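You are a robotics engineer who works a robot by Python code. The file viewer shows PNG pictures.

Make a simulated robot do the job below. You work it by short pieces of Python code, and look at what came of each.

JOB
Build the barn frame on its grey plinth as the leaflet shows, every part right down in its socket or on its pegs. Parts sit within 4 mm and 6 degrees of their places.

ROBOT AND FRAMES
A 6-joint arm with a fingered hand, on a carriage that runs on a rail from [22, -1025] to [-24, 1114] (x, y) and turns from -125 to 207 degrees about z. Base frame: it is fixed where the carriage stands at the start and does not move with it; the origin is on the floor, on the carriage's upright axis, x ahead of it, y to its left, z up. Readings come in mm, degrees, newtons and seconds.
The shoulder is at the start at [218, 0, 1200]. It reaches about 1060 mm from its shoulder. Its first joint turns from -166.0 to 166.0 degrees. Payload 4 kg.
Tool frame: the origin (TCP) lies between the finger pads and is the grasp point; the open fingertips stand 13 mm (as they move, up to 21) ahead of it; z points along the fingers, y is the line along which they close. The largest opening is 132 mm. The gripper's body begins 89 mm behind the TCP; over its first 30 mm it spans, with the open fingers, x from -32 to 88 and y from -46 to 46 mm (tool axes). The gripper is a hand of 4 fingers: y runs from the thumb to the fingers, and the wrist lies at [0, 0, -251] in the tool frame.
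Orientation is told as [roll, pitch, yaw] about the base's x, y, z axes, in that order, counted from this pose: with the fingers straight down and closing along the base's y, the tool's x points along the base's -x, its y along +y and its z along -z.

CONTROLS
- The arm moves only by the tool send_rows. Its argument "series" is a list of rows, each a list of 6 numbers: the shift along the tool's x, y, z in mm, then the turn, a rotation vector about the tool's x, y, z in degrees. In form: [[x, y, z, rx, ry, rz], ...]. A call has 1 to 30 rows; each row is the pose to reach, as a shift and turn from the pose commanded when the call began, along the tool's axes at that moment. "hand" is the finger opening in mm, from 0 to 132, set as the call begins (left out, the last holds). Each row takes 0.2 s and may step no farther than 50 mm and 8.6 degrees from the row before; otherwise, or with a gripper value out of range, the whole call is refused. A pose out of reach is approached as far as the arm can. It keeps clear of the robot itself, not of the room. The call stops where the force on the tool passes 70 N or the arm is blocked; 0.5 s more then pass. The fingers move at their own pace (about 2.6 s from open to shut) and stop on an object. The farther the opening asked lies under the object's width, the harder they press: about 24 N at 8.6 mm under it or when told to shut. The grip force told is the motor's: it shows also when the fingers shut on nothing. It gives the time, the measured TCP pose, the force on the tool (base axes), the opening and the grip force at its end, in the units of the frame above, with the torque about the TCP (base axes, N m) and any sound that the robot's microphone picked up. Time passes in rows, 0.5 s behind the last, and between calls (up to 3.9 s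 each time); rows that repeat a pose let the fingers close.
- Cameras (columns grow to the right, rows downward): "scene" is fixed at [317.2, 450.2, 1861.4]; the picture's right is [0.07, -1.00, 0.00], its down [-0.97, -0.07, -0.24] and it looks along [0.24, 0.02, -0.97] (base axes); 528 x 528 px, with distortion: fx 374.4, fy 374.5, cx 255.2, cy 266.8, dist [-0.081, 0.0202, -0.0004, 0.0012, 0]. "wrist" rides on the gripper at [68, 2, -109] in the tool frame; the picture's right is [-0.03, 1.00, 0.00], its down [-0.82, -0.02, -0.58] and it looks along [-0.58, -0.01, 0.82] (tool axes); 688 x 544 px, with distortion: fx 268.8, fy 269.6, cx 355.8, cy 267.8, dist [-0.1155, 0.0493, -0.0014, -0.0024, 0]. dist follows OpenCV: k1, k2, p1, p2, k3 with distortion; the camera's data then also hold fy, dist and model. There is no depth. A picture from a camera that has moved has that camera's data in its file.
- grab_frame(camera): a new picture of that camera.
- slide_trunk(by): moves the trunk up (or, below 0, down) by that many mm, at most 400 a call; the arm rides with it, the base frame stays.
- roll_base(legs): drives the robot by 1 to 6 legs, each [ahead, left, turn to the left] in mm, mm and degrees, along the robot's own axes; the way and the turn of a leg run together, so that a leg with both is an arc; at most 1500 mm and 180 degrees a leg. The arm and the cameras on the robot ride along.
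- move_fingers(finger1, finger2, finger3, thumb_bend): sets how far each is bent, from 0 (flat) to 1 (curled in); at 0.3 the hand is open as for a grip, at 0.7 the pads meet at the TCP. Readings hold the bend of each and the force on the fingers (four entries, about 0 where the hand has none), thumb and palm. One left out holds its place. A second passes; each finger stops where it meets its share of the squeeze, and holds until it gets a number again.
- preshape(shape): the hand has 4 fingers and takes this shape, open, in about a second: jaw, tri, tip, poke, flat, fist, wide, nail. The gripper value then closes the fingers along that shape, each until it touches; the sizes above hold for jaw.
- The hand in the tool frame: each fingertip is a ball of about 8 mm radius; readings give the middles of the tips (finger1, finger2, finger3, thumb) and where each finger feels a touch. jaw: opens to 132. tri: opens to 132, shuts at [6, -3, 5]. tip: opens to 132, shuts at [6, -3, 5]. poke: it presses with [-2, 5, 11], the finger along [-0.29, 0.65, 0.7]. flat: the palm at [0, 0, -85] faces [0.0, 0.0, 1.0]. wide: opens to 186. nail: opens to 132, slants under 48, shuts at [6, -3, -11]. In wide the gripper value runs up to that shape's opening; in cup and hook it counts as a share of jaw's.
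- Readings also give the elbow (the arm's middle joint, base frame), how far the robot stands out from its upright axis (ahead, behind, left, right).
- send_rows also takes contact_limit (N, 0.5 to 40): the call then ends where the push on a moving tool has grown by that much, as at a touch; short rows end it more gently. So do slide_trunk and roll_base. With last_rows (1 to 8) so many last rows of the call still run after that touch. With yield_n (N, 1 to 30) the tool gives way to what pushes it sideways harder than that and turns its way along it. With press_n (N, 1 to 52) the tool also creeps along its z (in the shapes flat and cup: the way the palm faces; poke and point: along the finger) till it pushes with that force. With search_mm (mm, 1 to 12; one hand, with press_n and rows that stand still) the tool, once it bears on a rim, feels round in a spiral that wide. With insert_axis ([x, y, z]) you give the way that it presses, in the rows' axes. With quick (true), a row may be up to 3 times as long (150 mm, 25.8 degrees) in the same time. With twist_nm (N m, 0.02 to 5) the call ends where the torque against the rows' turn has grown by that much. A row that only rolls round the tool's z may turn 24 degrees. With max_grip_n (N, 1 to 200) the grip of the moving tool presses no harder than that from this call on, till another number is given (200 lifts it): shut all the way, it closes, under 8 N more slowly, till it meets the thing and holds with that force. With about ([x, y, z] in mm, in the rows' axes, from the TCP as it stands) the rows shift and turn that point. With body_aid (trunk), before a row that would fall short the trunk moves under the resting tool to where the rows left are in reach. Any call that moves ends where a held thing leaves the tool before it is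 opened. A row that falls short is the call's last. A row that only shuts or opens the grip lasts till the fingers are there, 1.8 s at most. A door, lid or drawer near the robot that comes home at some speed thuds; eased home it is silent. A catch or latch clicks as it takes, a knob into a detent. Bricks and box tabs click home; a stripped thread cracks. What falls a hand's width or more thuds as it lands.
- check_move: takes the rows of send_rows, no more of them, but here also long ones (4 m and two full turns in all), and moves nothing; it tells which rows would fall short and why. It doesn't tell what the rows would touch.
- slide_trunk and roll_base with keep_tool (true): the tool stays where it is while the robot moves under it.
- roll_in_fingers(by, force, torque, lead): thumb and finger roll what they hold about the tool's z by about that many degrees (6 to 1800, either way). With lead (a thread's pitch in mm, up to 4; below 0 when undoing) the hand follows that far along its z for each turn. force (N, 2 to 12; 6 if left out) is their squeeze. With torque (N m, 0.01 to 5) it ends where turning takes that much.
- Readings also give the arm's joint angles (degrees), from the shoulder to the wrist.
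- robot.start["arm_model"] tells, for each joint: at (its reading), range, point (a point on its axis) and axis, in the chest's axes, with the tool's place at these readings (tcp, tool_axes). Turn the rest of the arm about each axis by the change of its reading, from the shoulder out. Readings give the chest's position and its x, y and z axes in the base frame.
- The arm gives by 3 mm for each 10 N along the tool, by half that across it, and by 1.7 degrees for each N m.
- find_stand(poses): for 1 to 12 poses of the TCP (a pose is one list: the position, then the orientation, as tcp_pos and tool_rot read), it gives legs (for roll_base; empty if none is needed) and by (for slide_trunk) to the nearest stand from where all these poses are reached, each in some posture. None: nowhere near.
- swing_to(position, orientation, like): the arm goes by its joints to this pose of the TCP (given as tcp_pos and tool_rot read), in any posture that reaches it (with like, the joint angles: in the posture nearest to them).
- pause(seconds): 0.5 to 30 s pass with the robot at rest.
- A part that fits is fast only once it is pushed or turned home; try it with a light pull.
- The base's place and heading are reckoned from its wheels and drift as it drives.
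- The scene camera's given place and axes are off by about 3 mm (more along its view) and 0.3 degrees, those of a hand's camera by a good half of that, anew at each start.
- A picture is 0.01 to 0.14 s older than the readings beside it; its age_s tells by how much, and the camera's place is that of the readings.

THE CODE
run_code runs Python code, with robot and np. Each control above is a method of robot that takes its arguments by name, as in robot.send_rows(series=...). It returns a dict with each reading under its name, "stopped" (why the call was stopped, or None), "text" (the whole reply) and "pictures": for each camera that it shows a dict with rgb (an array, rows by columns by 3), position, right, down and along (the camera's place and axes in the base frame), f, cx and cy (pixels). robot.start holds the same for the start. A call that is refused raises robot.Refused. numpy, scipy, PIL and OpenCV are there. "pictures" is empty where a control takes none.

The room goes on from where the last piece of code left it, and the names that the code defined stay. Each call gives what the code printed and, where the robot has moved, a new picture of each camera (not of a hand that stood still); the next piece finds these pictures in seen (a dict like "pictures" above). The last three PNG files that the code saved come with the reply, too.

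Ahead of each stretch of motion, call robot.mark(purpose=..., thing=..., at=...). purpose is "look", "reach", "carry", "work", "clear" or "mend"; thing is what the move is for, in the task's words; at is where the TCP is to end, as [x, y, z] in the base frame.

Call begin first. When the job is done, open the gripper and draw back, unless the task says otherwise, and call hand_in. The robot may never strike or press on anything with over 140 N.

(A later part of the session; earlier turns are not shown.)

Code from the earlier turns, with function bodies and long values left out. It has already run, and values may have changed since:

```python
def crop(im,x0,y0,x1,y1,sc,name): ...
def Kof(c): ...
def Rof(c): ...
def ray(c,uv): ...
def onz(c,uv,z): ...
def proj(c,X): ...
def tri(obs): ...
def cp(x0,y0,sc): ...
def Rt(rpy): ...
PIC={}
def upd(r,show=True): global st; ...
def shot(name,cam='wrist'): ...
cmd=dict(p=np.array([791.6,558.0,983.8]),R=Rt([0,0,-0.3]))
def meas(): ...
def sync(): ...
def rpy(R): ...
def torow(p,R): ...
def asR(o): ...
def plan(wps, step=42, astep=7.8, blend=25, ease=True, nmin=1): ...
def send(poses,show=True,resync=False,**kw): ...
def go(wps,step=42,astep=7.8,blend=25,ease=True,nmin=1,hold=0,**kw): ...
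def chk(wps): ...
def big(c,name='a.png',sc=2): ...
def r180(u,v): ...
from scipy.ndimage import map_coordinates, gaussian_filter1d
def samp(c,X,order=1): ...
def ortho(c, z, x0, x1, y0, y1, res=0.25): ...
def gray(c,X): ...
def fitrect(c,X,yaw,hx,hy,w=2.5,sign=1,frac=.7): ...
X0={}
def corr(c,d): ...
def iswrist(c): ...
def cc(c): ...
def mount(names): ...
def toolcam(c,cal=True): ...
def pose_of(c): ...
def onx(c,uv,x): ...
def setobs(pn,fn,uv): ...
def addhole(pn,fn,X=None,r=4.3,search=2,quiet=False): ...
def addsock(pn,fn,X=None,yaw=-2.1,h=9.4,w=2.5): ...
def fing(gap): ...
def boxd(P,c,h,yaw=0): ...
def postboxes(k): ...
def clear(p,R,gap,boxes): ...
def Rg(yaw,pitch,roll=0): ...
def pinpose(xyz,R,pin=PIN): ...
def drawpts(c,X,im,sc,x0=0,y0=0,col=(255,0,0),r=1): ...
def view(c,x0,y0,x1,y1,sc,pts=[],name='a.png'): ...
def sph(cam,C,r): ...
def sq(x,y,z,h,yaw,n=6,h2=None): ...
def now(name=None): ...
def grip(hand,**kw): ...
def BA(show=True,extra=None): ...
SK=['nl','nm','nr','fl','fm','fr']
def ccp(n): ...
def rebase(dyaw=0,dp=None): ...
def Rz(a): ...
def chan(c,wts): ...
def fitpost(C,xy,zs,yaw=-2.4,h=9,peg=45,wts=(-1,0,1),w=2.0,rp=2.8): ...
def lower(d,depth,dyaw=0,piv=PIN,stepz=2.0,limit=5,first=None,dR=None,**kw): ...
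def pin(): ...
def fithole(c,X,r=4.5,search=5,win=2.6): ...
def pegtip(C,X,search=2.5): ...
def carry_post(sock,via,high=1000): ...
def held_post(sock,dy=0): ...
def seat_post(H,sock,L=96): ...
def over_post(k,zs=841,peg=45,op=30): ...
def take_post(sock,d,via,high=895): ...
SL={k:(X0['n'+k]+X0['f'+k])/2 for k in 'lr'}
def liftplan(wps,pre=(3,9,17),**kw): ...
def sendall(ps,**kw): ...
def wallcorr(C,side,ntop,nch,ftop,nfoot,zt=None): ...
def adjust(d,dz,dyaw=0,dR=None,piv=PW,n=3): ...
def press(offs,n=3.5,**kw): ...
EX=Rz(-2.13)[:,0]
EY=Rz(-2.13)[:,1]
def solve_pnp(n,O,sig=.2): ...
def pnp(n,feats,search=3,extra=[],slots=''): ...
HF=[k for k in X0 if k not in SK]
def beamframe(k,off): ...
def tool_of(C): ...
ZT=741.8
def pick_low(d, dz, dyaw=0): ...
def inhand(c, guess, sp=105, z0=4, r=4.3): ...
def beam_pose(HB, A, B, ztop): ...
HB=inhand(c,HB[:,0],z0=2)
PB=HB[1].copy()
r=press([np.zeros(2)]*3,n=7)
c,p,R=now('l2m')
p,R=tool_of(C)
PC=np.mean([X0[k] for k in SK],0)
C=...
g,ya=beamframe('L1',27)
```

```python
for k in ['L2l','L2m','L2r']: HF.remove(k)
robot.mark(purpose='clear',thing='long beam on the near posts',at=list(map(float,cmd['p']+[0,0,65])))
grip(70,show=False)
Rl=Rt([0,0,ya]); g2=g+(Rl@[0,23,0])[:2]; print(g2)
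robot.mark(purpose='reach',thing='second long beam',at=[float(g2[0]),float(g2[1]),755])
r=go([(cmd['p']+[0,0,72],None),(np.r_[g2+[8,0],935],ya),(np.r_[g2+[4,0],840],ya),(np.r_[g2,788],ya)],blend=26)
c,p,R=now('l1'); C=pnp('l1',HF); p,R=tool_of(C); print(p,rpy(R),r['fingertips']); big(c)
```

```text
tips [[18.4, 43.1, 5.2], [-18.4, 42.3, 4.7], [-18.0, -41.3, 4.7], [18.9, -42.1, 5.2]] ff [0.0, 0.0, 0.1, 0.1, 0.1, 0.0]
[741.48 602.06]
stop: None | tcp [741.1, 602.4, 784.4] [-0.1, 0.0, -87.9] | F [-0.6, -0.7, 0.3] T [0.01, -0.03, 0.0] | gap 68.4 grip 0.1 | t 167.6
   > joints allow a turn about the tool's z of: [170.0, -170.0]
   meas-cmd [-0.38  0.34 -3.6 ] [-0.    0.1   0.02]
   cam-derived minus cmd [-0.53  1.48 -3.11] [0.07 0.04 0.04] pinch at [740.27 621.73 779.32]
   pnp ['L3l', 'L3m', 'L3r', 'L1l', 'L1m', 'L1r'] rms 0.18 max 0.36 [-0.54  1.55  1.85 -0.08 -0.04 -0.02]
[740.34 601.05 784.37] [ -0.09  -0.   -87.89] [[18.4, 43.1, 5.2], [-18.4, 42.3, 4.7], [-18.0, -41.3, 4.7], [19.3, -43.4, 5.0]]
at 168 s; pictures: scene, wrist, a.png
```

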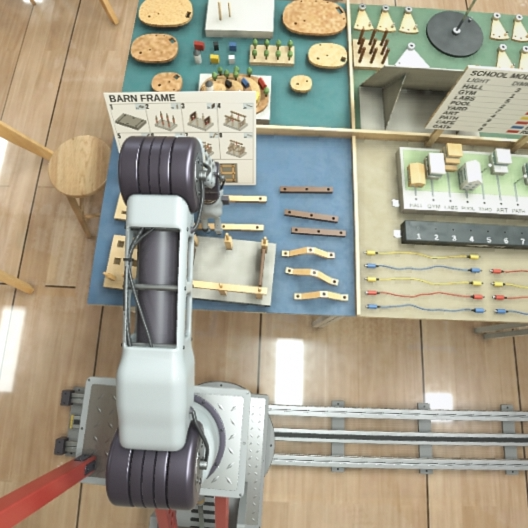

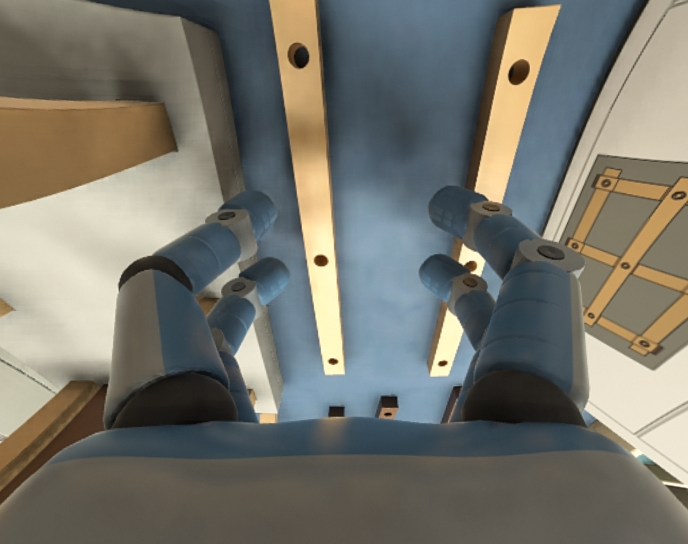

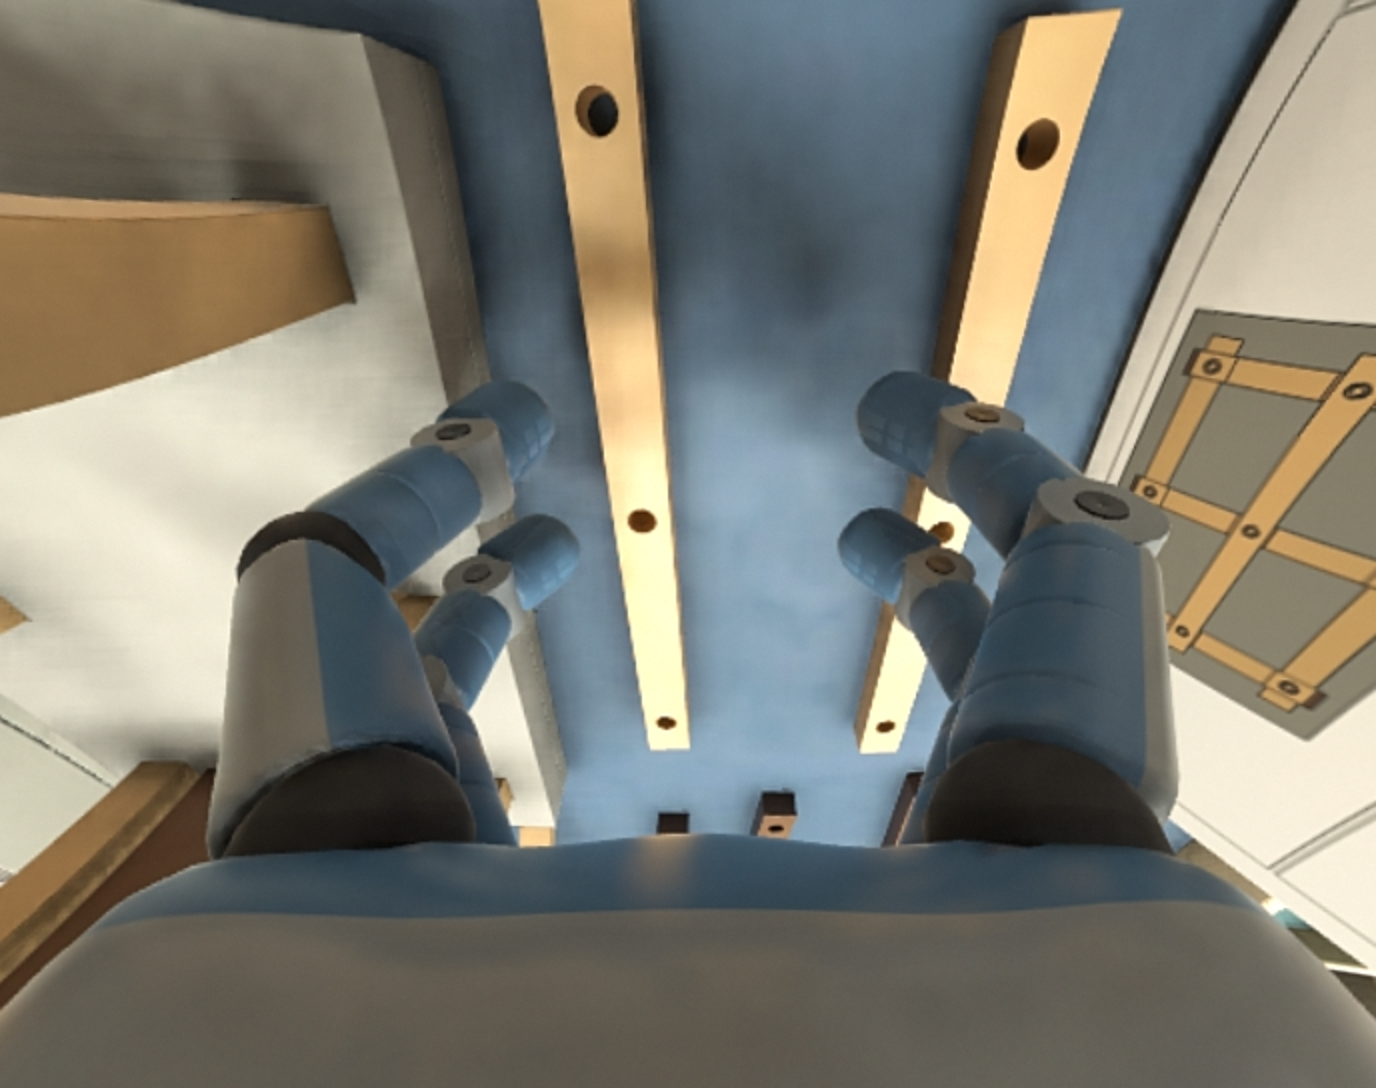

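```python
rebase(0,np.array([-0.7,-0.4,-3.4]))
r=pick_low([-0.3,1.5],p[2]-(ZT+13.2))
r=send([(cmd['p'],cmd['R'])]*4,hand=0); print(r['finger forces'],r['fingertips'])
c,p,R=now('l1g'); big(c)
```

```text
stop: None | tcp [741.1, 604.9, 756.9] [-0.1, 0.0, -87.9] | F [0.6, 0.6, 0.2] T [-0.01, 0.0, -0.02] | gap 68.4 grip 0.0 | t 169.6
   > joints allow a turn about the tool's z of: [170.0, -170.0]
   meas-cmd [0.62 1.74 1.67] [-0.    0.1   0.02]
stop: None | tcp [741.1, 604.9, 756.9] [0.0, 0.0, -87.9] | F [0.2, 0.0, -0.5] T [0.01, -0.01, 0.01] | gap 30.8 grip 0.0 | t 171.3
   > mean force: [0.06, 0.06, 0.0]
   > joints allow a turn about the tool's z of: [170.0, -170.0]
   meas-cmd [0.62 1.74 1.67] [0.   0.   0.02]
[0.0, 0.0, 0.1, 0.0, 0.0, 0.0] [[18.0, 23.9, 5.3], [-17.5, 21.9, 5.0], [-18.5, -22.8, 4.7], [18.7, -23.5, 5.3]]
   cam-derived minus cmd [0.63 2.91 0.81] [ 0.04  0.08 -0.02] pinch at [740.45 624.26 750.45]
at 171 s; pictures: scene, wrist, a.png
```

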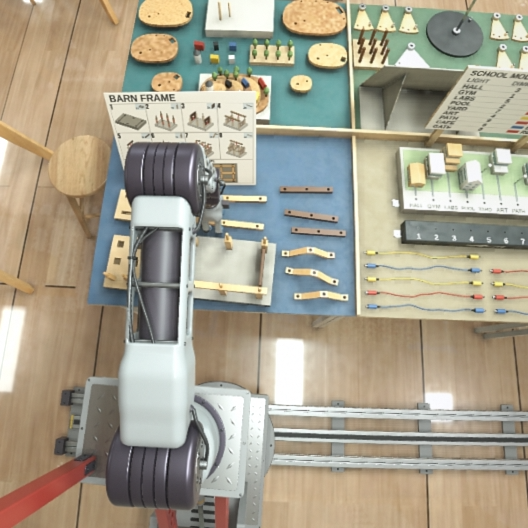

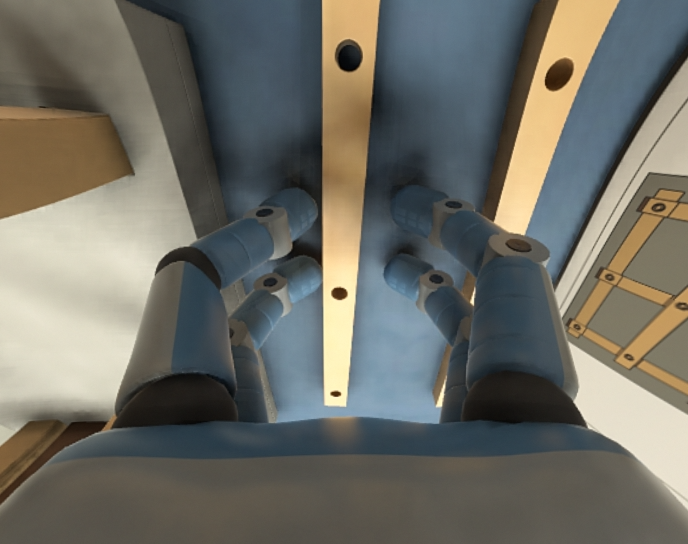

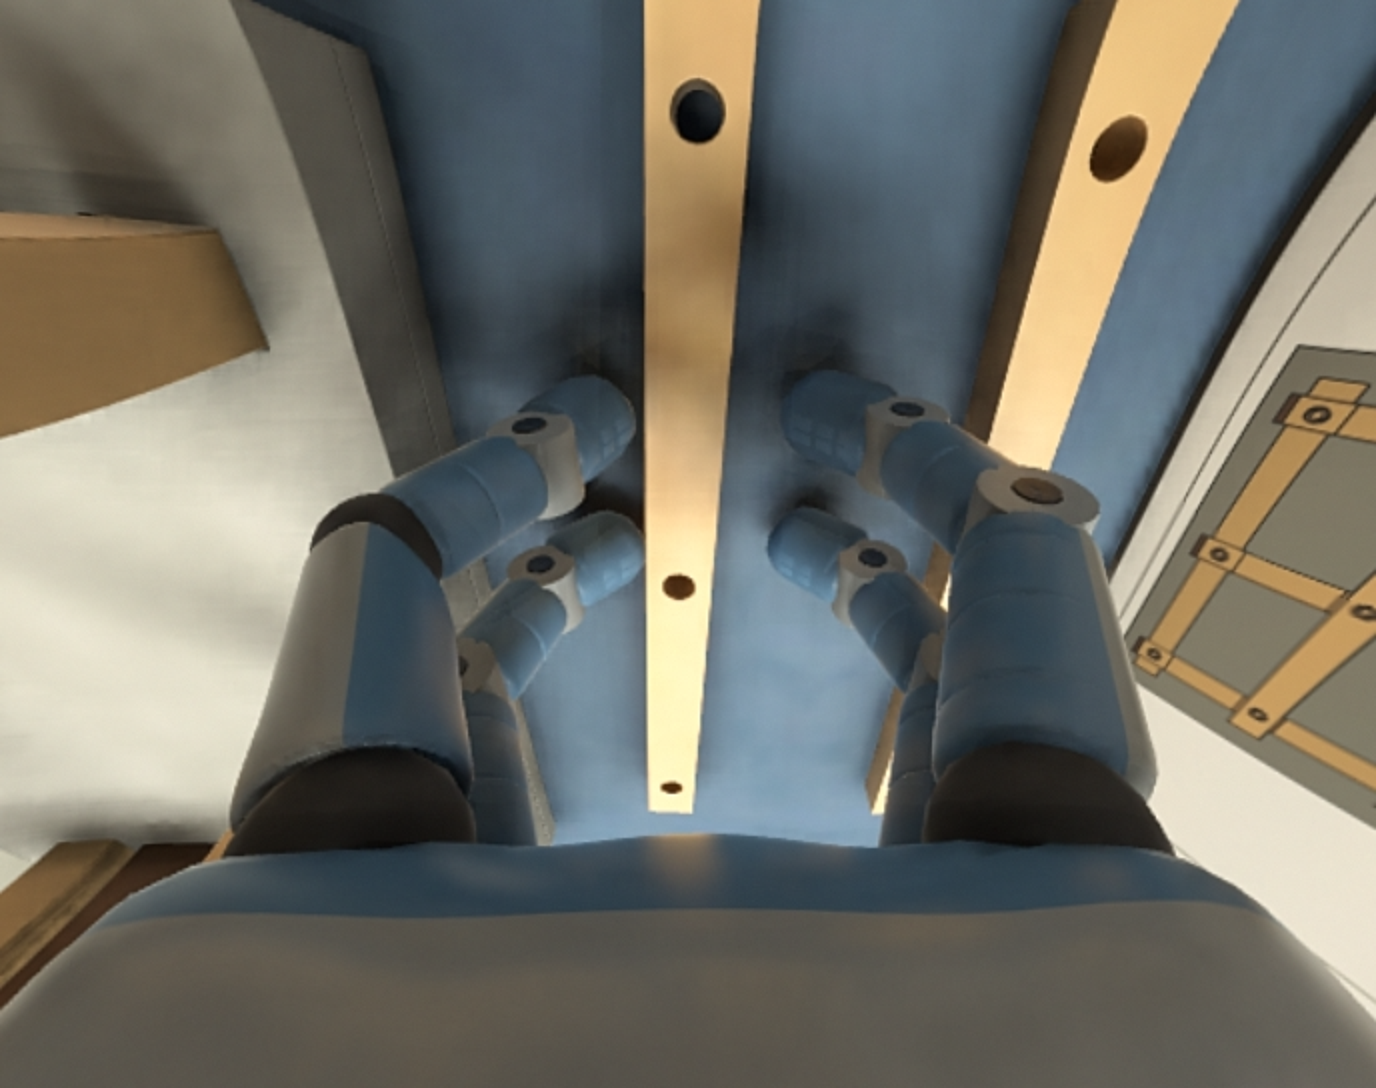

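```python
r=upd(robot.pause(seconds=0.8)); print(r['finger forces'],r['fingertips'])
c,p,R=now('l1g'); 
for k in ['L1l','L1m','L1r']: HF.remove(k)
HB=inhand(c,[76,-29,-134],z0=2)
```

```text
stop: None | tcp [741.1, 604.9, 756.7] [0.0, 0.0, -87.9] | F [0.3, 0.5, -0.5] T [0.0, -0.02, -0.01] | gap 15.3 grip 23.7 | t 172.7
   > mean force: [-0.04, 0.15, 0.21]
   > touch: [[19.7, 11.3, 4.5], [-18.3, 8.1, 4.3], [-19.6, -8.6, 4.3], [18.4, -7.0, 4.1]]
[21.6, 21.5, 21.2, 0.0, 22.0, 0.1] [[18.5, 15.1, 3.7], [-18.3, 13.7, 4.0], [-18.1, -13.8, 4.1], [18.7, -12.1, 4.1]]
   cam-derived minus cmd [0.63 2.94 0.59] [ 0.05  0.08 -0.01] pinch at [740.44 624.29 750.24]
   hole [76.34  3.93  2.  ] 9.21 0.05
   hole [-29.83  -1.01   2.  ] 8.96 0.08
   hole [-135.07   -5.89    2.  ] 8.41 0.13
   in hand [-28.68  -0.97   0.68   2.66   0.27] res [-0.   -0.    0.01  0.   -0.01 -0.  ]
at 173 s; pictures: scene, wrist
```

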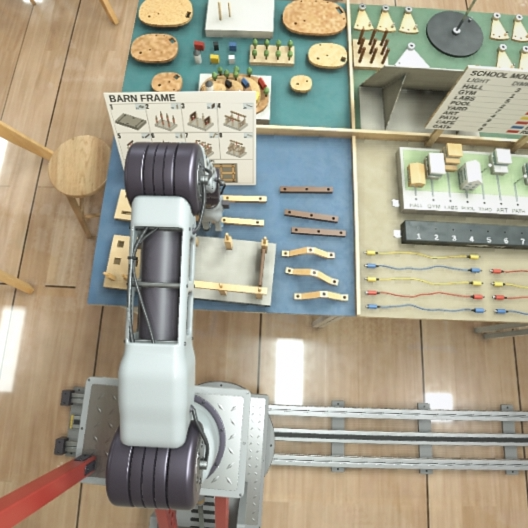

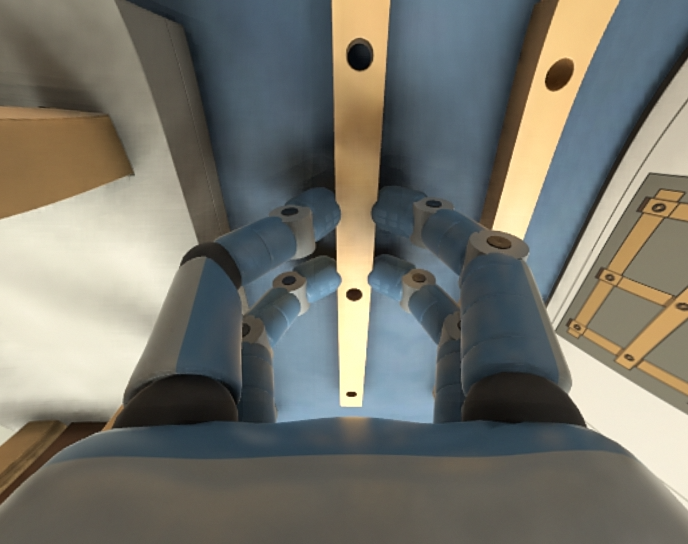

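```python
def hover_check(n,HBg,keys,sp=105,ztip=891,zoom=None):
    c,p,R=now(n); HBn=inhand(c,HBg[:,0],sp=sp,z0=HBg[1,2]); C=pnp(n,HF); p,R=tool_of(C); Hw=p+HBn@R.T
    tg=np.array([k[:2] for k in keys]); err=tg-Hw[:,:2]
    e=Hw[0]-Hw[2]; t=tg[0]-tg[2]; dy=np.degrees(np.arctan2(e[0]*t[1]-e[1]*t[0],e[:2]@t))
    print('   holes z',Hw[:,2],'need',err.ravel(),'mean',err.mean(0),'yaw',round(dy,2),'tool',p,'cmd',cmd['p'])
    u,v_=proj(C,Hw[0])[0].round().astype(int)
    view(c,u-30,v_-30,u+30,v_+30,12,[(C,[np.r_[tg[0],ztip]]),(C,Hw)])
    return HBn,err.mean(0),dy,C
rebase(0,np.array([0.3,1.2,0.7]))
pt,Rb=beam_pose(HB,X0['fl'],X0['fr'],909); print(pt,rpy(Rb))
robot.mark(purpose='carry',thing='long beam onto the far row of posts',at=list(map(float,pt-[0,0,49])))
ps=liftplan([(np.r_[cmd['p'][:2],940],None),(np.r_[pt[:2],935],Rb),(pt,Rb)],blend=24); print(len(ps))
r=sendall(ps); print(r['finger forces'])
HB,d,dy,C=hover_check('l1h',HB,[X0[k] for k in ('fl','fm','fr')])
```

```text
[649.48 577.73 909.68] [  0.     0.   -89.46]
11
stop: None | tcp [648.2, 578.0, 911.1] [-0.2, 0.1, -89.3] | F [-0.2, -0.6, -1.1] T [0.01, 0.05, -0.01] | gap 15.3 grip 23.6 | t 175.4
   > touch: [[19.2, 11.1, 3.6], [-18.1, 9.4, 3.5], [-19.1, -8.7, 3.3], [19.1, -7.2, 4.6]]
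   > joints allow a turn about the tool's z of: [170.0, -170.0]
   meas-cmd [-1.28  0.27  1.42] [0.1  0.2  0.16]
[21.3, 21.1, 20.8, 0.0, 21.7, 0.0]
   cam-derived minus cmd [-0.7   2.06  0.52] [0.16 0.14 0.25] pinch at [648.52 598.01 904.65]
   hole [76.14  3.98  0.68] 9.3 0.05
   hole [-28.68  -0.91   0.68] 8.85 0.08
   hole [-132.67   -5.74    0.68] 8.31 0.12
   in hand [-28.77  -0.91   0.78   2.66   0.24] res [-0.   -0.    0.01  0.   -0.01 -0.  ]
   pnp ['L3l', 'L3m', 'T2r', 'T1l', 'T1m', 'T1r', 'R2r', 'R2m'] rms 0.2 max 0.55 [-0.05  1.6   3.17 -0.03  0.06 -0.01]
   holes z [908.4  907.74 907.07] need [ 0.96  1.21  0.45  1.21 -0.07  1.23] mean [0.45 1.22] yaw -0.28 tool [648.83 576.6  908.57] cmd [649.48 577.73 909.68]
at 175 s; pictures: scene, wrist, a.png
```

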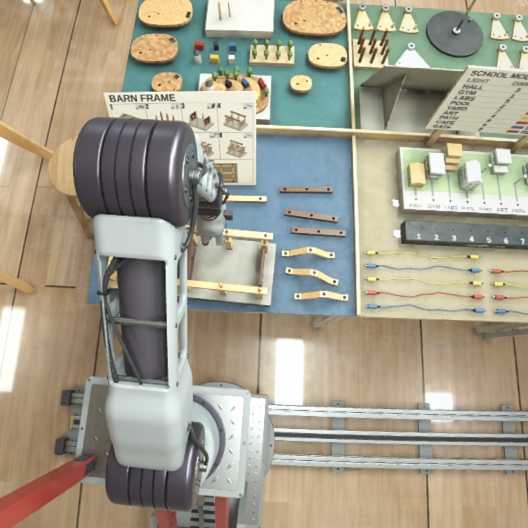

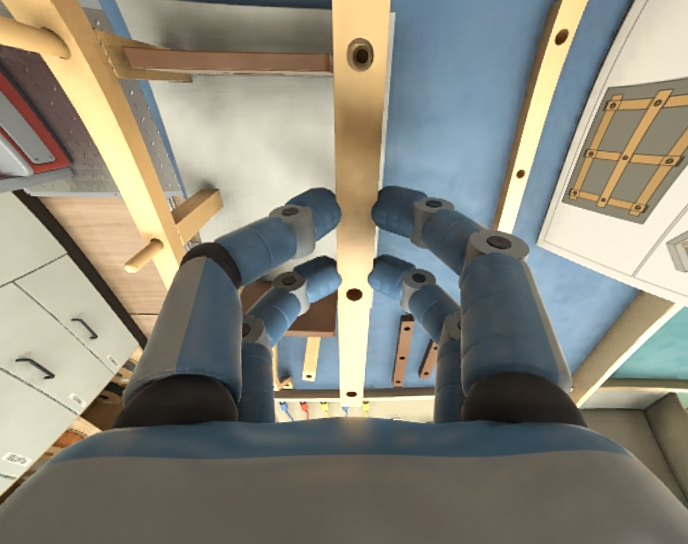

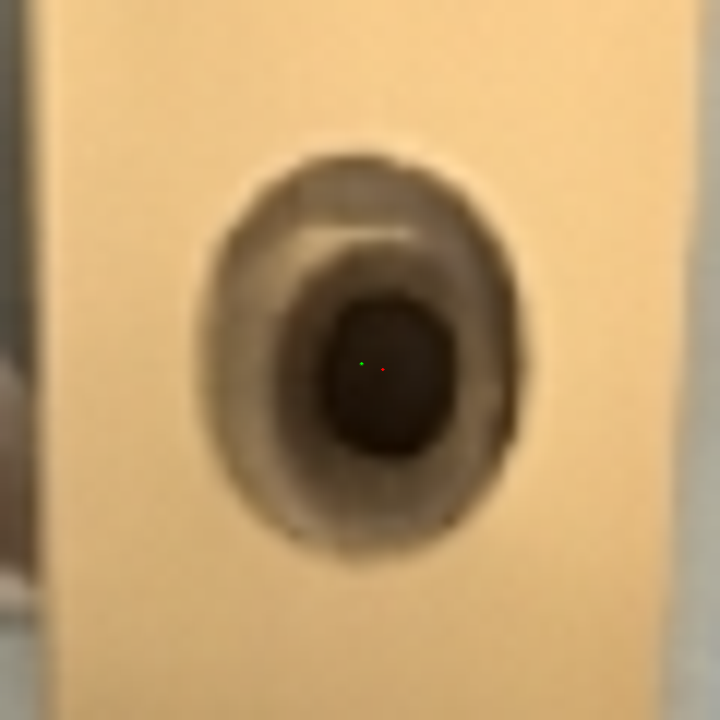

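```python
PB=HB[1].copy()
r=lower(d*[1,.8],57,dy,piv=PB,first=1.0,stepz=2.0,limit=6)
if r['stopped'] and (cmd['p']+cmd['R']@PB)[2]<865:
    r=press([np.zeros(2)]*3,n=7)
c,p,R=now('l1m'); C=pnp('l1m',HF); p,R=tool_of(C); print(p+HB@R.T)
```

```text
stop: stopped in row 28: the force on the tool changed by as much as was asked; the commanded pose now lies on the row's line, as far along as the tool got | tcp [650.1, 578.9, 862.9] [-0.2, 0.1, -89.6] | F [0.3, -0.7, 0.8] T [-0.05, -0.01, 0.01] | gap 15.3 grip 24.3 | t 181.4
   > touch: [[18.4, 11.8, 4.4], [-18.2, 9.3, 3.9], [-19.0, -9.3, 3.5], [18.6, -6.8, 3.8]]
   > joints allow a turn about the tool's z of: [170.0, -170.0]
   > stopped in row 28: the force on the tool changed by as much as was asked; the commanded pose now lies on the row's line, as far along as the tool got
   went down 47.7 pivot z 861.2
stop: None | tcp [650.3, 578.8, 862.6] [-0.1, 0.1, -89.6] | F [-1.1, 0.8, 6.3] T [-0.03, 0.0, 0.0] | gap 15.3 grip 23.8 | t 182.2
   > mean force: [-0.25, 0.03, 4.1]
   > touch: [[18.2, 11.0, 3.8], [-17.9, 9.1, 4.2], [-19.7, -9.5, 3.9], [19.0, -7.2, 3.8]]
   > joints allow a turn about the tool's z of: [170.0, -170.0]
   went down 0.3
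   cam-derived minus cmd [ 0.47  1.73 -0.9 ] [0.07 0.11 0.02] pinch at [650.44 598.64 855.23]
   pnp ['L3l', 'L3m', 'T1l', 'R2m'] rms 0.1 max 0.18 [-0.26  2.41  1.68 -0.03  0.01 -0.03]
[[653.8  653.59 860.57]
 [649.47 548.68 860.06]
 [645.15 443.77 859.55]]
at 182 s; pictures: scene, wrist
```

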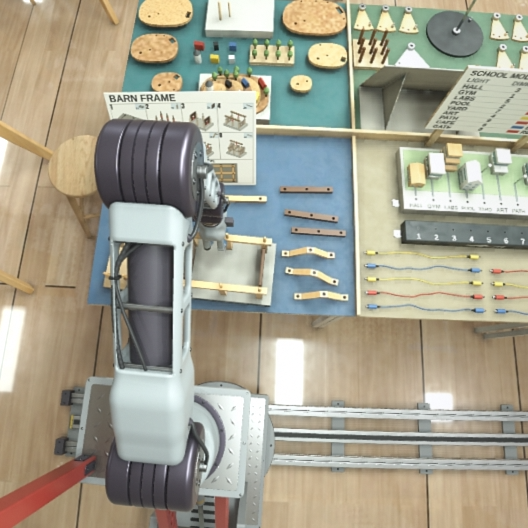

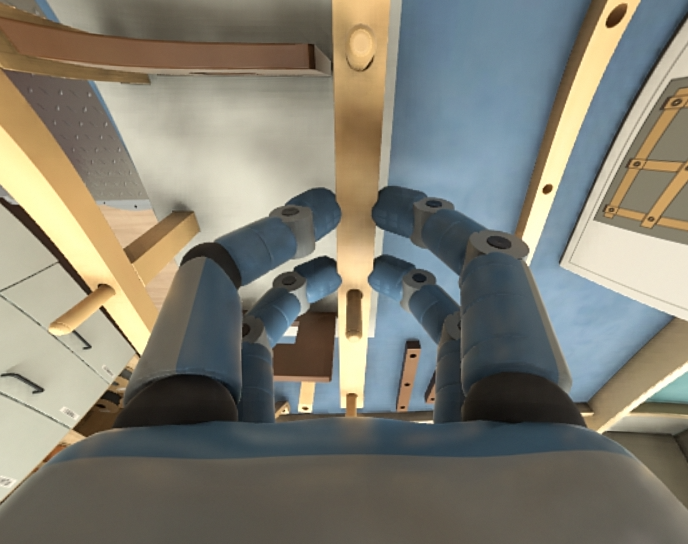

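```python
def over_beam(k,what,off=0,side=0,up=70,op=29,zpic=782,hi=None):
    robot.mark(purpose='clear',thing=what[0],at=list(map(float,cmd['p']+[0,0,up])))
    grip(op,show=False)
    g,ya=beamframe(k,off); g=g+(Rt([0,0,ya])@[0,side,0])[:2]
    robot.mark(purpose='reach',thing=what[1],at=[float(g[0]),float(g[1]),756])
    top=cmd['p'][2]+up
    r=go([(cmd['p']+[0,0,up],None),(np.r_[g,hi or top-15],ya),(np.r_[g,zpic],ya)],blend=26)
    c,p,R=now('o'+k); C=pnp('o'+k,HF); p,R=tool_of(C); print('   tool',p,rpy(R),'aim',g,ya)
    return g-p[:2],p[2],ya-rpy(R)[2],p
rebase(0,np.array([0.5,0,-0.3]))
d,z,dy,p=over_beam('T1',('long beam on the far posts','first tie beam'),side=2)
```

```text
tips [[18.2, 23.4, 5.6], [-17.6, 22.8, 5.7], [-18.0, -22.6, 4.7], [18.6, -22.3, 4.8]] ff [0.1, 0.0, 0.0, 0.0, 0.0, 0.0]
stop: None | tcp [724.8, 278.9, 779.2] [0.0, 0.0, -90.3] | F [-0.1, 1.1, 0.1] T [-0.01, -0.01, 0.01] | gap 28.7 grip 0.1 | t 187.8
   > joints allow a turn about the tool's z of: [200.0, -140.0]
   meas-cmd [ 0.49  1.61 -2.8 ] [ 0.    0.   -0.18]
   cam-derived minus cmd [ 1.67  1.6  -2.37] [-0.12 -0.08 -0.04] pinch at [726.05 297.07 773.99]
   pnp ['T3m', 'T3r', 'T2m', 'T1l', 'T1m', 'T1r', 'R3r', 'R2r', 'R1r', 'R3m'] rms 0.17 max 0.46 [-0.39  1.45  1.7  -0.12 -0.05  0.01]
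   tool [725.43 276.5  779.22] [  0.05  -0.25 -90.2 ] aim [724.31 277.29] -90.12158559950197
at 188 s; pictures: scene, wrist
```

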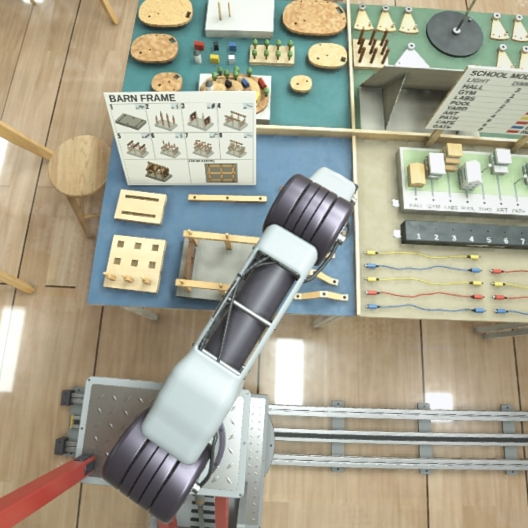

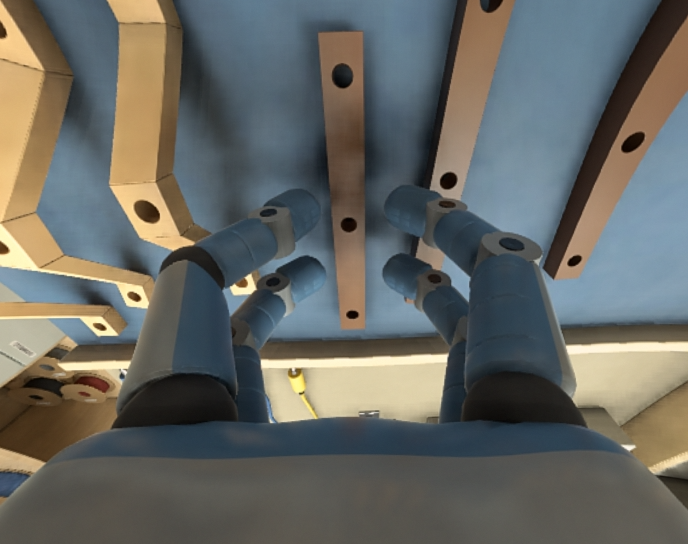

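```python
def take_beam(k,d,z,dy,p,guess,sp,A,B,what,hover,high,via=None):
    rebase(0,p-cmd['p'])
    r=pick_low(d,z-(ZT+12.9),dy)
    r=send([(cmd['p'],cmd['R'])]*3,hand=0); print(r['finger forces'],r['fingertips'])
    if min(r['finger forces'][i] for i in (0,1,2,4))<3: print('NO GRIP YET'); return
    for x in 'lmr':
        if k+x in HF: HF.remove(k+x)
    c,_,_=now('g'+k); HB=inhand(c,guess,sp=sp,z0=1.5)
    if HB[1,2]>3.2: print('GRIP HIGH'); return HB
    pt,Rb=beam_pose(HB,A,B,hover); print('   aim',pt,rpy(Rb))
    robot.mark(purpose='carry',thing=what,at=list(map(float,pt-[0,0,37])))
    ps=liftplan([(np.r_[cmd['p'][:2],high-20],None)]+(via or [])+[(np.r_[pt[:2],high],Rb),(pt,Rb)],blend=24)
    r=sendall(ps); print(r['finger forces'])
    return hover_check('h'+k,HB,[A,(A+B)/2,B],sp=sp)
out=take_beam('T1',d+[-0.6,0],z,dy,p,[70,0,-70],70,X0['nr'],X0['fr'],'tie beam onto the right pegs',909,935)
```

```text
stop: None | tcp [723.9, 278.7, 755.1] [0.0, 0.0, -90.3] | F [0.9, 0.4, -0.3] T [0.0, 0.01, 0.0] | gap 28.7 grip 0.0 | t 189.8
   > joints allow a turn about the tool's z of: [200.0, -140.0]
   meas-cmd [0.19 1.41 0.4 ] [ 0.    0.   -0.26]
stop: None | tcp [723.6, 278.8, 754.9] [0.0, 0.0, -90.3] | F [-0.1, -0.8, -0.5] T [0.0, 0.0, -0.03] | gap 14.8 grip 24.0 | t 191.4
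   > mean force: [0.01, -0.07, 0.19]
   > touch: [[18.7, 9.2, 5.2], [-17.4, 9.1, 5.5], [-19.5, -9.3, 4.6], [17.8, -9.5, 4.1]]
   > joints allow a turn about the tool's z of: [200.0, -140.0]
   meas-cmd [-0.11  1.51  0.2 ] [ 0.    0.   -0.26]
[21.6, 21.5, 20.2, 0.0, 22.8, 0.0] [[17.9, 13.8, 5.0], [-17.9, 13.1, 5.1], [-18.2, -13.9, 3.9], [18.2, -13.4, 4.3]]
   cam-derived minus cmd [-0.25  1.84 -0.24] [-0.15 -0.12 -0.11] pinch at [723.53 297.32 748.81]
   hole [70.47  0.85  1.5 ] 9.16 0.04
   hole [-0.8  -0.58  1.5 ] 9.09 0.07
   hole [-72.41  -2.     1.5 ] 8.76 0.07
   in hand [ 0.44 -0.53 -0.52  1.14 -0.22] res [-0.01  0.    0.02 -0.   -0.01  0.  ]
   aim [575.39 447.21 908.48] [ 0.    0.   -0.98]
stop: None | tcp [574.8, 447.7, 909.8] [-0.2, 0.1, -1.0] | F [0.5, -0.1, -0.3] T [0.02, 0.02, 0.0] | gap 14.8 grip 23.8 | t 195.9
   > touch: [[19.8, 8.7, 5.5], [-17.4, 9.2, 5.0], [-18.2, -8.4, 4.0], [17.4, -9.5, 3.6]]
   > joints allow a turn about the tool's z of: [280.0, -60.0]
   meas-cmd [-0.59  0.49  1.32] [-0.2   0.1  -0.02]
[21.4, 21.3, 20.3, 0.0, 22.4, 0.0]
   cam-derived minus cmd [-1.09  0.8   0.62] [-0.08  0.08  0.17] pinch at [556.1  448.27 903.52]
   hole [69.62  1.8  -0.52] 7.29 0.39
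   hole [ 0.25 -0.59 -0.52] 8.71 0.2
   hole [-69.93  -1.95  -0.52] 8.65 0.11
   in hand [-0.32 -0.27  0.4   1.63 -0.51] res [-0.25  0.    0.7   0.   -0.47 -0.  ]
   pnp ['T3l', 'T3m', 'T2l', 'R3r', 'R2l', 'R2r', 'R1l', 'R1r', 'R2m', 'R1m'] rms 0.14 max 0.26 [ 0.06  0.85  0.13  0.05 -0.1  -0.02]
   holes z [908.56 909.02 909.49] need [-0.36 -1.28 -0.34 -0.85 -0.31 -0.41] mean [-0.34 -0.85] yaw 0.36 tool [574.96 447.82 909.42] cmd [575.39 447.21 908.48]
at 196 s; pictures: scene, wrist, a.png
```

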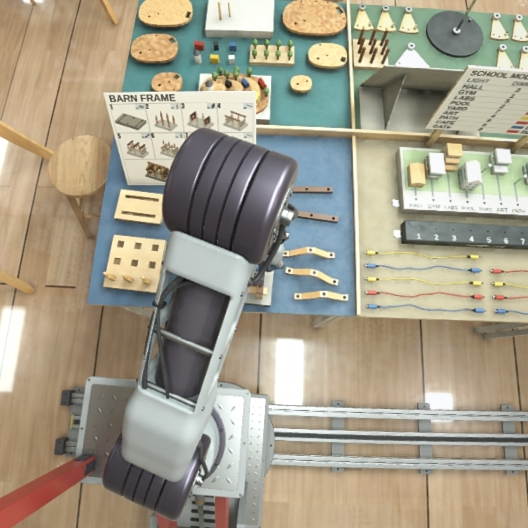

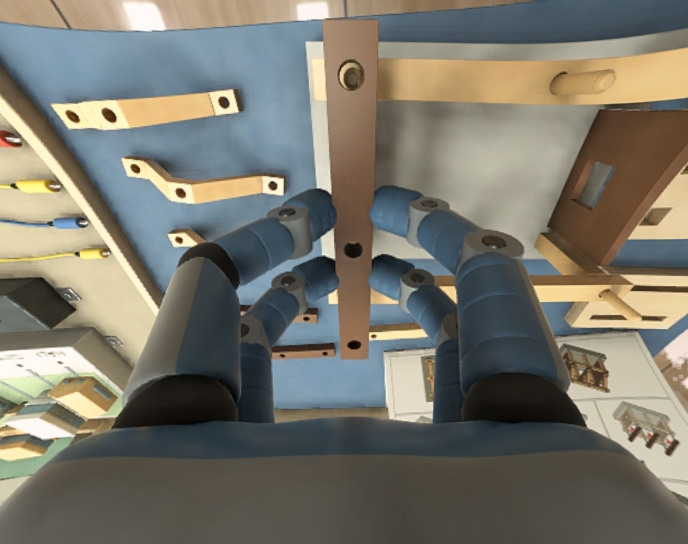

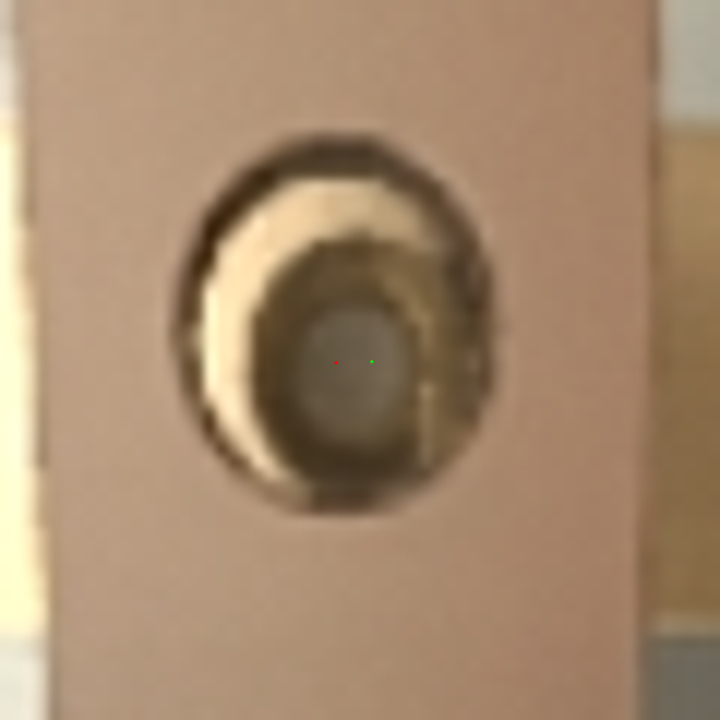

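```python
def hover_check(n,HBg,keys,sp=105,ztip=891,fresh=True):
    if fresh: now(n)
    c=PIC[n]; C=pnp(n,HF); p,R=tool_of(C); Hw=p+HBg@R.T
    tg=np.array([k[:2] for k in keys]); err=tg-Hw[:,:2]
    e=Hw[0]-Hw[2]; t=tg[0]-tg[2]; dy=np.degrees(np.arctan2(e[0]*t[1]-e[1]*t[0],e[:2]@t))
    print('   holes z',Hw[:,2],'need',err.ravel(),'mean',err.mean(0),'yaw',round(dy,2),'tool',p,'cmd',cmd['p'])
    u,v_=proj(C,Hw[0])[0].round().astype(int); an=np.linspace(0,6.28,16,endpoint=False)
    view(c,u-30,v_-30,u+30,v_+30,12,[(C,[np.r_[tg[0],ztip]]),(C,Hw[0]+4.6*np.c_[np.cos(an),np.sin(an),0*an])])
    return HBg,err.mean(0),dy,C
HB=inhand(PIC['gT1'],[70,0,-70],sp=70,z0=0)
HB,d,dy,C=hover_check('hT1',HB,[X0['nr'],SL['r'],X0['fr']],sp=70,fresh=False)
print(onz(C,cp(*(proj(C,(lambda p,R:p+R@HB[0])(*tool_of(C)))[0].round()-30),12)(352,372),891),X0['nr'])
```

```text
hole [70.47  0.87  0.  ] 9.01 0.02
   hole [ 0.12 -0.53  0.  ] 8.97 0.06
   hole [-70.53  -1.94   0.  ] 8.65 0.08
   in hand [ 0.47 -0.52 -0.57  1.14 -0.19] res [ 0. -0. -0.  0.  0. -0.]
   pnp ['T3l', 'T3m', 'T2l', 'R3r', 'R2l', 'R2r', 'R1l', 'R1r', 'R2m', 'R1m'] rms 0.14 max 0.26 [ 0.06  0.85  0.13  0.05 -0.1  -0.02]
   holes z [909.92 910.   910.08] need [ 0.46 -0.46  0.46 -0.61  0.46 -0.77] mean [ 0.46 -0.61] yaw -0.13 tool [574.96 447.82 909.42] cmd [575.39 447.21 908.48]
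[[504.21 449.05 891.  ]] [504.99 449.28 772.22]
at 196 s; pictures: a.png
```

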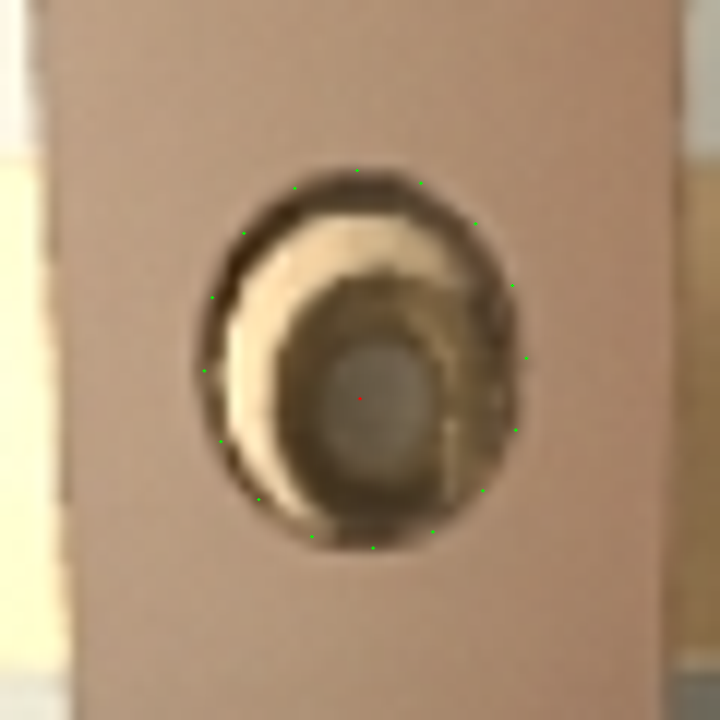

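```python
def seat_beam(HB,d,dy,depth,zok):
    PB=(HB[0]+HB[2])/2
    r=lower(d,depth,dy,piv=PB,first=1.0,stepz=2.0,limit=6)
    if r['stopped'] and (cmd['p']+cmd['R']@PB)[2]<zok:
        r=press([np.zeros(2)]*3,n=7); c,p,R=now('seat'); C=pnp('seat',HF); p,R=tool_of(C); print('   seated holes',(p+HB@R.T).ravel()); big(c,'b.png',1); return True
    c,p,R=now('seat'); big(c,'b.png'); return False
ok=seat_beam(HB,np.array([0.5,-0.3]),-0.1,44,876)
if ok: d,z,dy,p=over_beam('T2',('tie beam on the right pegs','second tie beam'),up=58)
```

```text
stop: stopped in row 21: the force on the tool changed by as much as was asked; the commanded pose now lies on the row's line, as far along as the tool got | tcp [576.2, 447.9, 875.0] [-0.1, 0.1, -1.0] | F [0.1, -0.1, 0.9] T [0.02, 0.03, 0.01] | gap 14.9 grip 23.6 | t 200.5
   > touch: [[19.2, 9.6, 3.8], [-18.0, 9.4, 4.7], [-19.1, -8.7, 3.6], [17.5, -9.2, 3.8]]
   > joints allow a turn about the tool's z of: [280.0, -70.0]
   > stopped in row 21: the force on the tool changed by as much as was asked; the commanded pose now lies on the row's line, as far along as the tool got
   went down 33.8 pivot z 875.3
stop: None | tcp [575.9, 447.7, 874.8] [-0.1, 0.0, -1.0] | F [1.4, -0.3, 6.9] T [0.01, 0.07, 0.02] | gap 14.9 grip 24.5 | t 201.3
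   > mean force: [0.77, 0.11, 4.53]
   > touch: [[18.5, 8.8, 4.8], [-18.7, 8.8, 5.9], [-18.6, -9.2, 4.1], [18.7, -9.3, 3.9]]
   > joints allow a turn about the tool's z of: [280.0, -70.0]
   went down 0.2
   cam-derived minus cmd [-0.28  1.66 -0.34] [-0.19  0.07  0.08] pinch at [557.41 448.87 868.54]
   pnp ['L3r', 'T3l', 'T3m', 'T2l', 'R3r', 'R2l', 'R2r', 'R1l', 'R1r', 'R2m', 'R1m'] rms 0.12 max 0.31 [-0.3  -0.13 -0.74  0.05 -0.03 -0.01]
   seated holes [504.53 450.34 875.07 574.48 447.72 875.16 644.43 445.09 875.25]
   tips [[17.8, 21.6, 4.7], [-17.5, 22.9, 4.9], [-18.3, -23.3, 4.7], [16.9, -22.6, 4.5]] ff [0.2, 0.1, 0.1, 0.1, 0.1, 0.0]
stop: None | tcp [776.0, 303.5, 777.1] [0.1, 0.0, -94.3] | F [-0.4, -0.1, -0.6] T [-0.02, 0.0, 0.01] | gap 31.1 grip 0.0 | t 207.0
   > joints allow a turn about the tool's z of: [190.0, -150.0]
   meas-cmd [ 1.5   2.35 -4.9 ] [-0.01 -0.1   0.26]
   cam-derived minus cmd [ 3.02  1.81 -4.67] [-0.05 -0.1   0.24] pinch at [778.9  321.11 771.72]
   pnp ['T3m', 'T2l', 'T2m', 'T2r', 'R3l', 'R2r', 'R1r', 'R3m'] rms 0.35 max 0.63 [-1.54  1.78  1.44  0.17 -0.15 -0.02]
   tool [775.45 301.2  776.98] [ -0.03   0.13 -94.38] aim [774.5  301.15] -94.55547505390447
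at 207 s; pictures: scene, wrist, b.png
```

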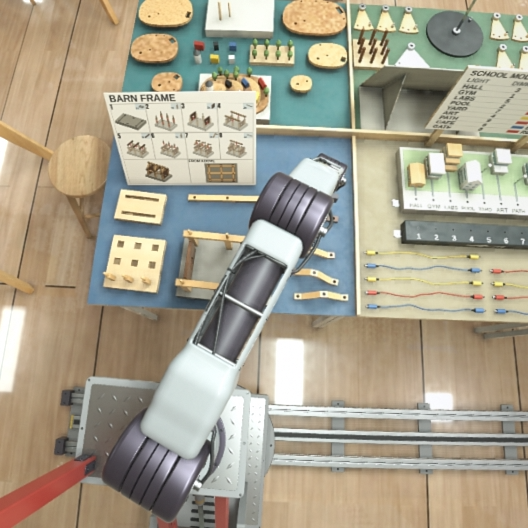

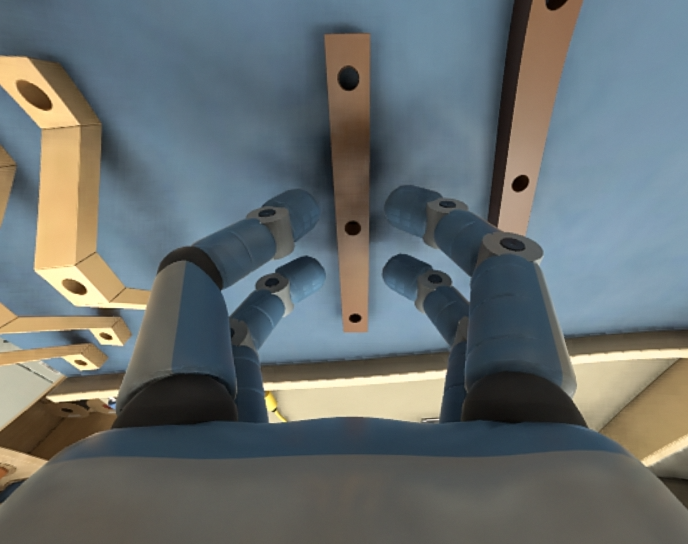

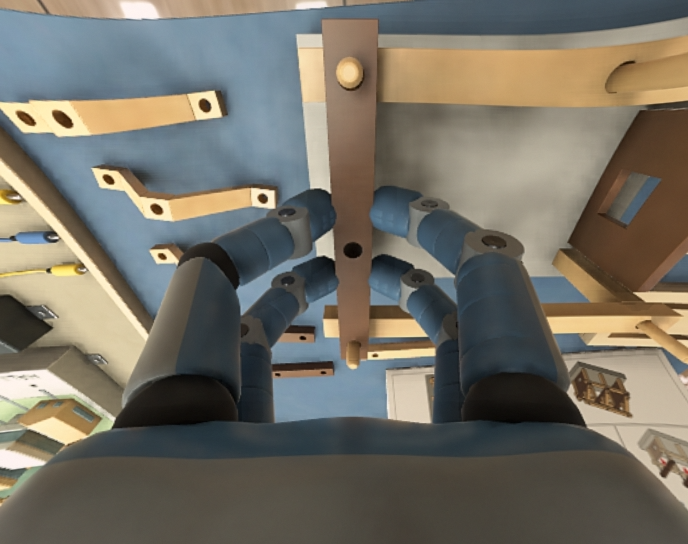

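```python
out=take_beam('T2',d,z,dy,p,[70,0,-70],70,X0['nm'],X0['fm'],'tie beam onto the middle pegs',910,938,via=[(np.r_[660,440,940],-45)])
```

```text
stop: None | tcp [774.1, 302.0, 756.4] [0.1, 0.0, -94.3] | F [0.7, 0.2, -0.2] T [0.0, 0.0, 0.01] | gap 31.1 grip 0.0 | t 208.9
   > joints allow a turn about the tool's z of: [190.0, -150.0]
   meas-cmd [-0.4   0.85  1.7 ] [-0.01 -0.1   0.43]
stop: None | tcp [774.1, 302.1, 756.7] [0.1, 0.0, -94.3] | F [0.0, -0.6, 0.6] T [0.05, -0.02, 0.01] | gap 16.4 grip 23.8 | t 210.6
   > mean force: [0.04, -0.1, 0.23]
   > touch: [[17.2, 7.6, 3.8], [-18.7, 7.6, 3.6], [-17.2, -10.0, 3.8], [18.0, -10.2, 3.7]]
   > joints allow a turn about the tool's z of: [190.0, -150.0]
   meas-cmd [-0.4   0.95  2.  ] [-0.01 -0.1   0.43]
[21.5, 20.9, 20.5, 0.0, 21.7, 0.0] [[18.0, 11.8, 4.0], [-18.2, 12.7, 3.3], [-18.5, -13.8, 4.0], [18.4, -16.0, 3.6]]
   cam-derived minus cmd [-1.76  0.78  2.12] [ 0.04 -0.13  0.46] pinch at [774.1  320.09 751.23]
   hole [70.66 -2.53  1.5 ] 8.95 0.04
   hole [ 1.23 -1.47  1.5 ] 8.93 0.06
   hole [-69.22  -0.42   1.5 ] 8.62 0.09
   in hand [ 0.72 -1.5   2.35 -0.89 -0.66] res [ 0.01 -0.   -0.02  0.    0.01 -0.  ]
   aim [579.63 553.09 912.35] [ 0.    0.   -3.02]
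stop: None | tcp [578.4, 555.9, 913.8] [0.2, 0.3, -3.0] | F [-0.8, -0.5, -1.1] T [-0.02, -0.03, -0.02] | gap 16.4 grip 23.9 | t 215.1
   > touch: [[17.8, 7.8, 4.6], [-18.5, 8.7, 3.9], [-18.0, -10.0, 4.3], [18.6, -10.2, 4.0]]
   > joints allow a turn about the tool's z of: [260.0, -80.0]
   meas-cmd [-1.23  2.81  1.45] [0.22 0.29 0.02]
[22.1, 20.1, 19.9, 0.1, 22.3, 0.1]
   cam-derived minus cmd [-1.6   2.4   1.84] [0.22 0.4  0.01] pinch at [559.81 556.47 908.73]
   pnp ['L3m', 'L3r', 'R3r', 'R2r', 'R1l', 'R3m', 'R2m'] rms 0.13 max 0.33 [-0.64  0.5   0.16  0.02 -0.06 -0.03]
   holes z [911.69 911.98 912.27] need [ 1.22 -1.6   1.22 -1.6   1.22 -1.6 ] mean [ 1.22 -1.6 ] yaw -0.0 tool [578.43 554.69 914.33] cmd [579.63 553.09 912.35]
at 215 s; pictures: scene, wrist, a.png
```

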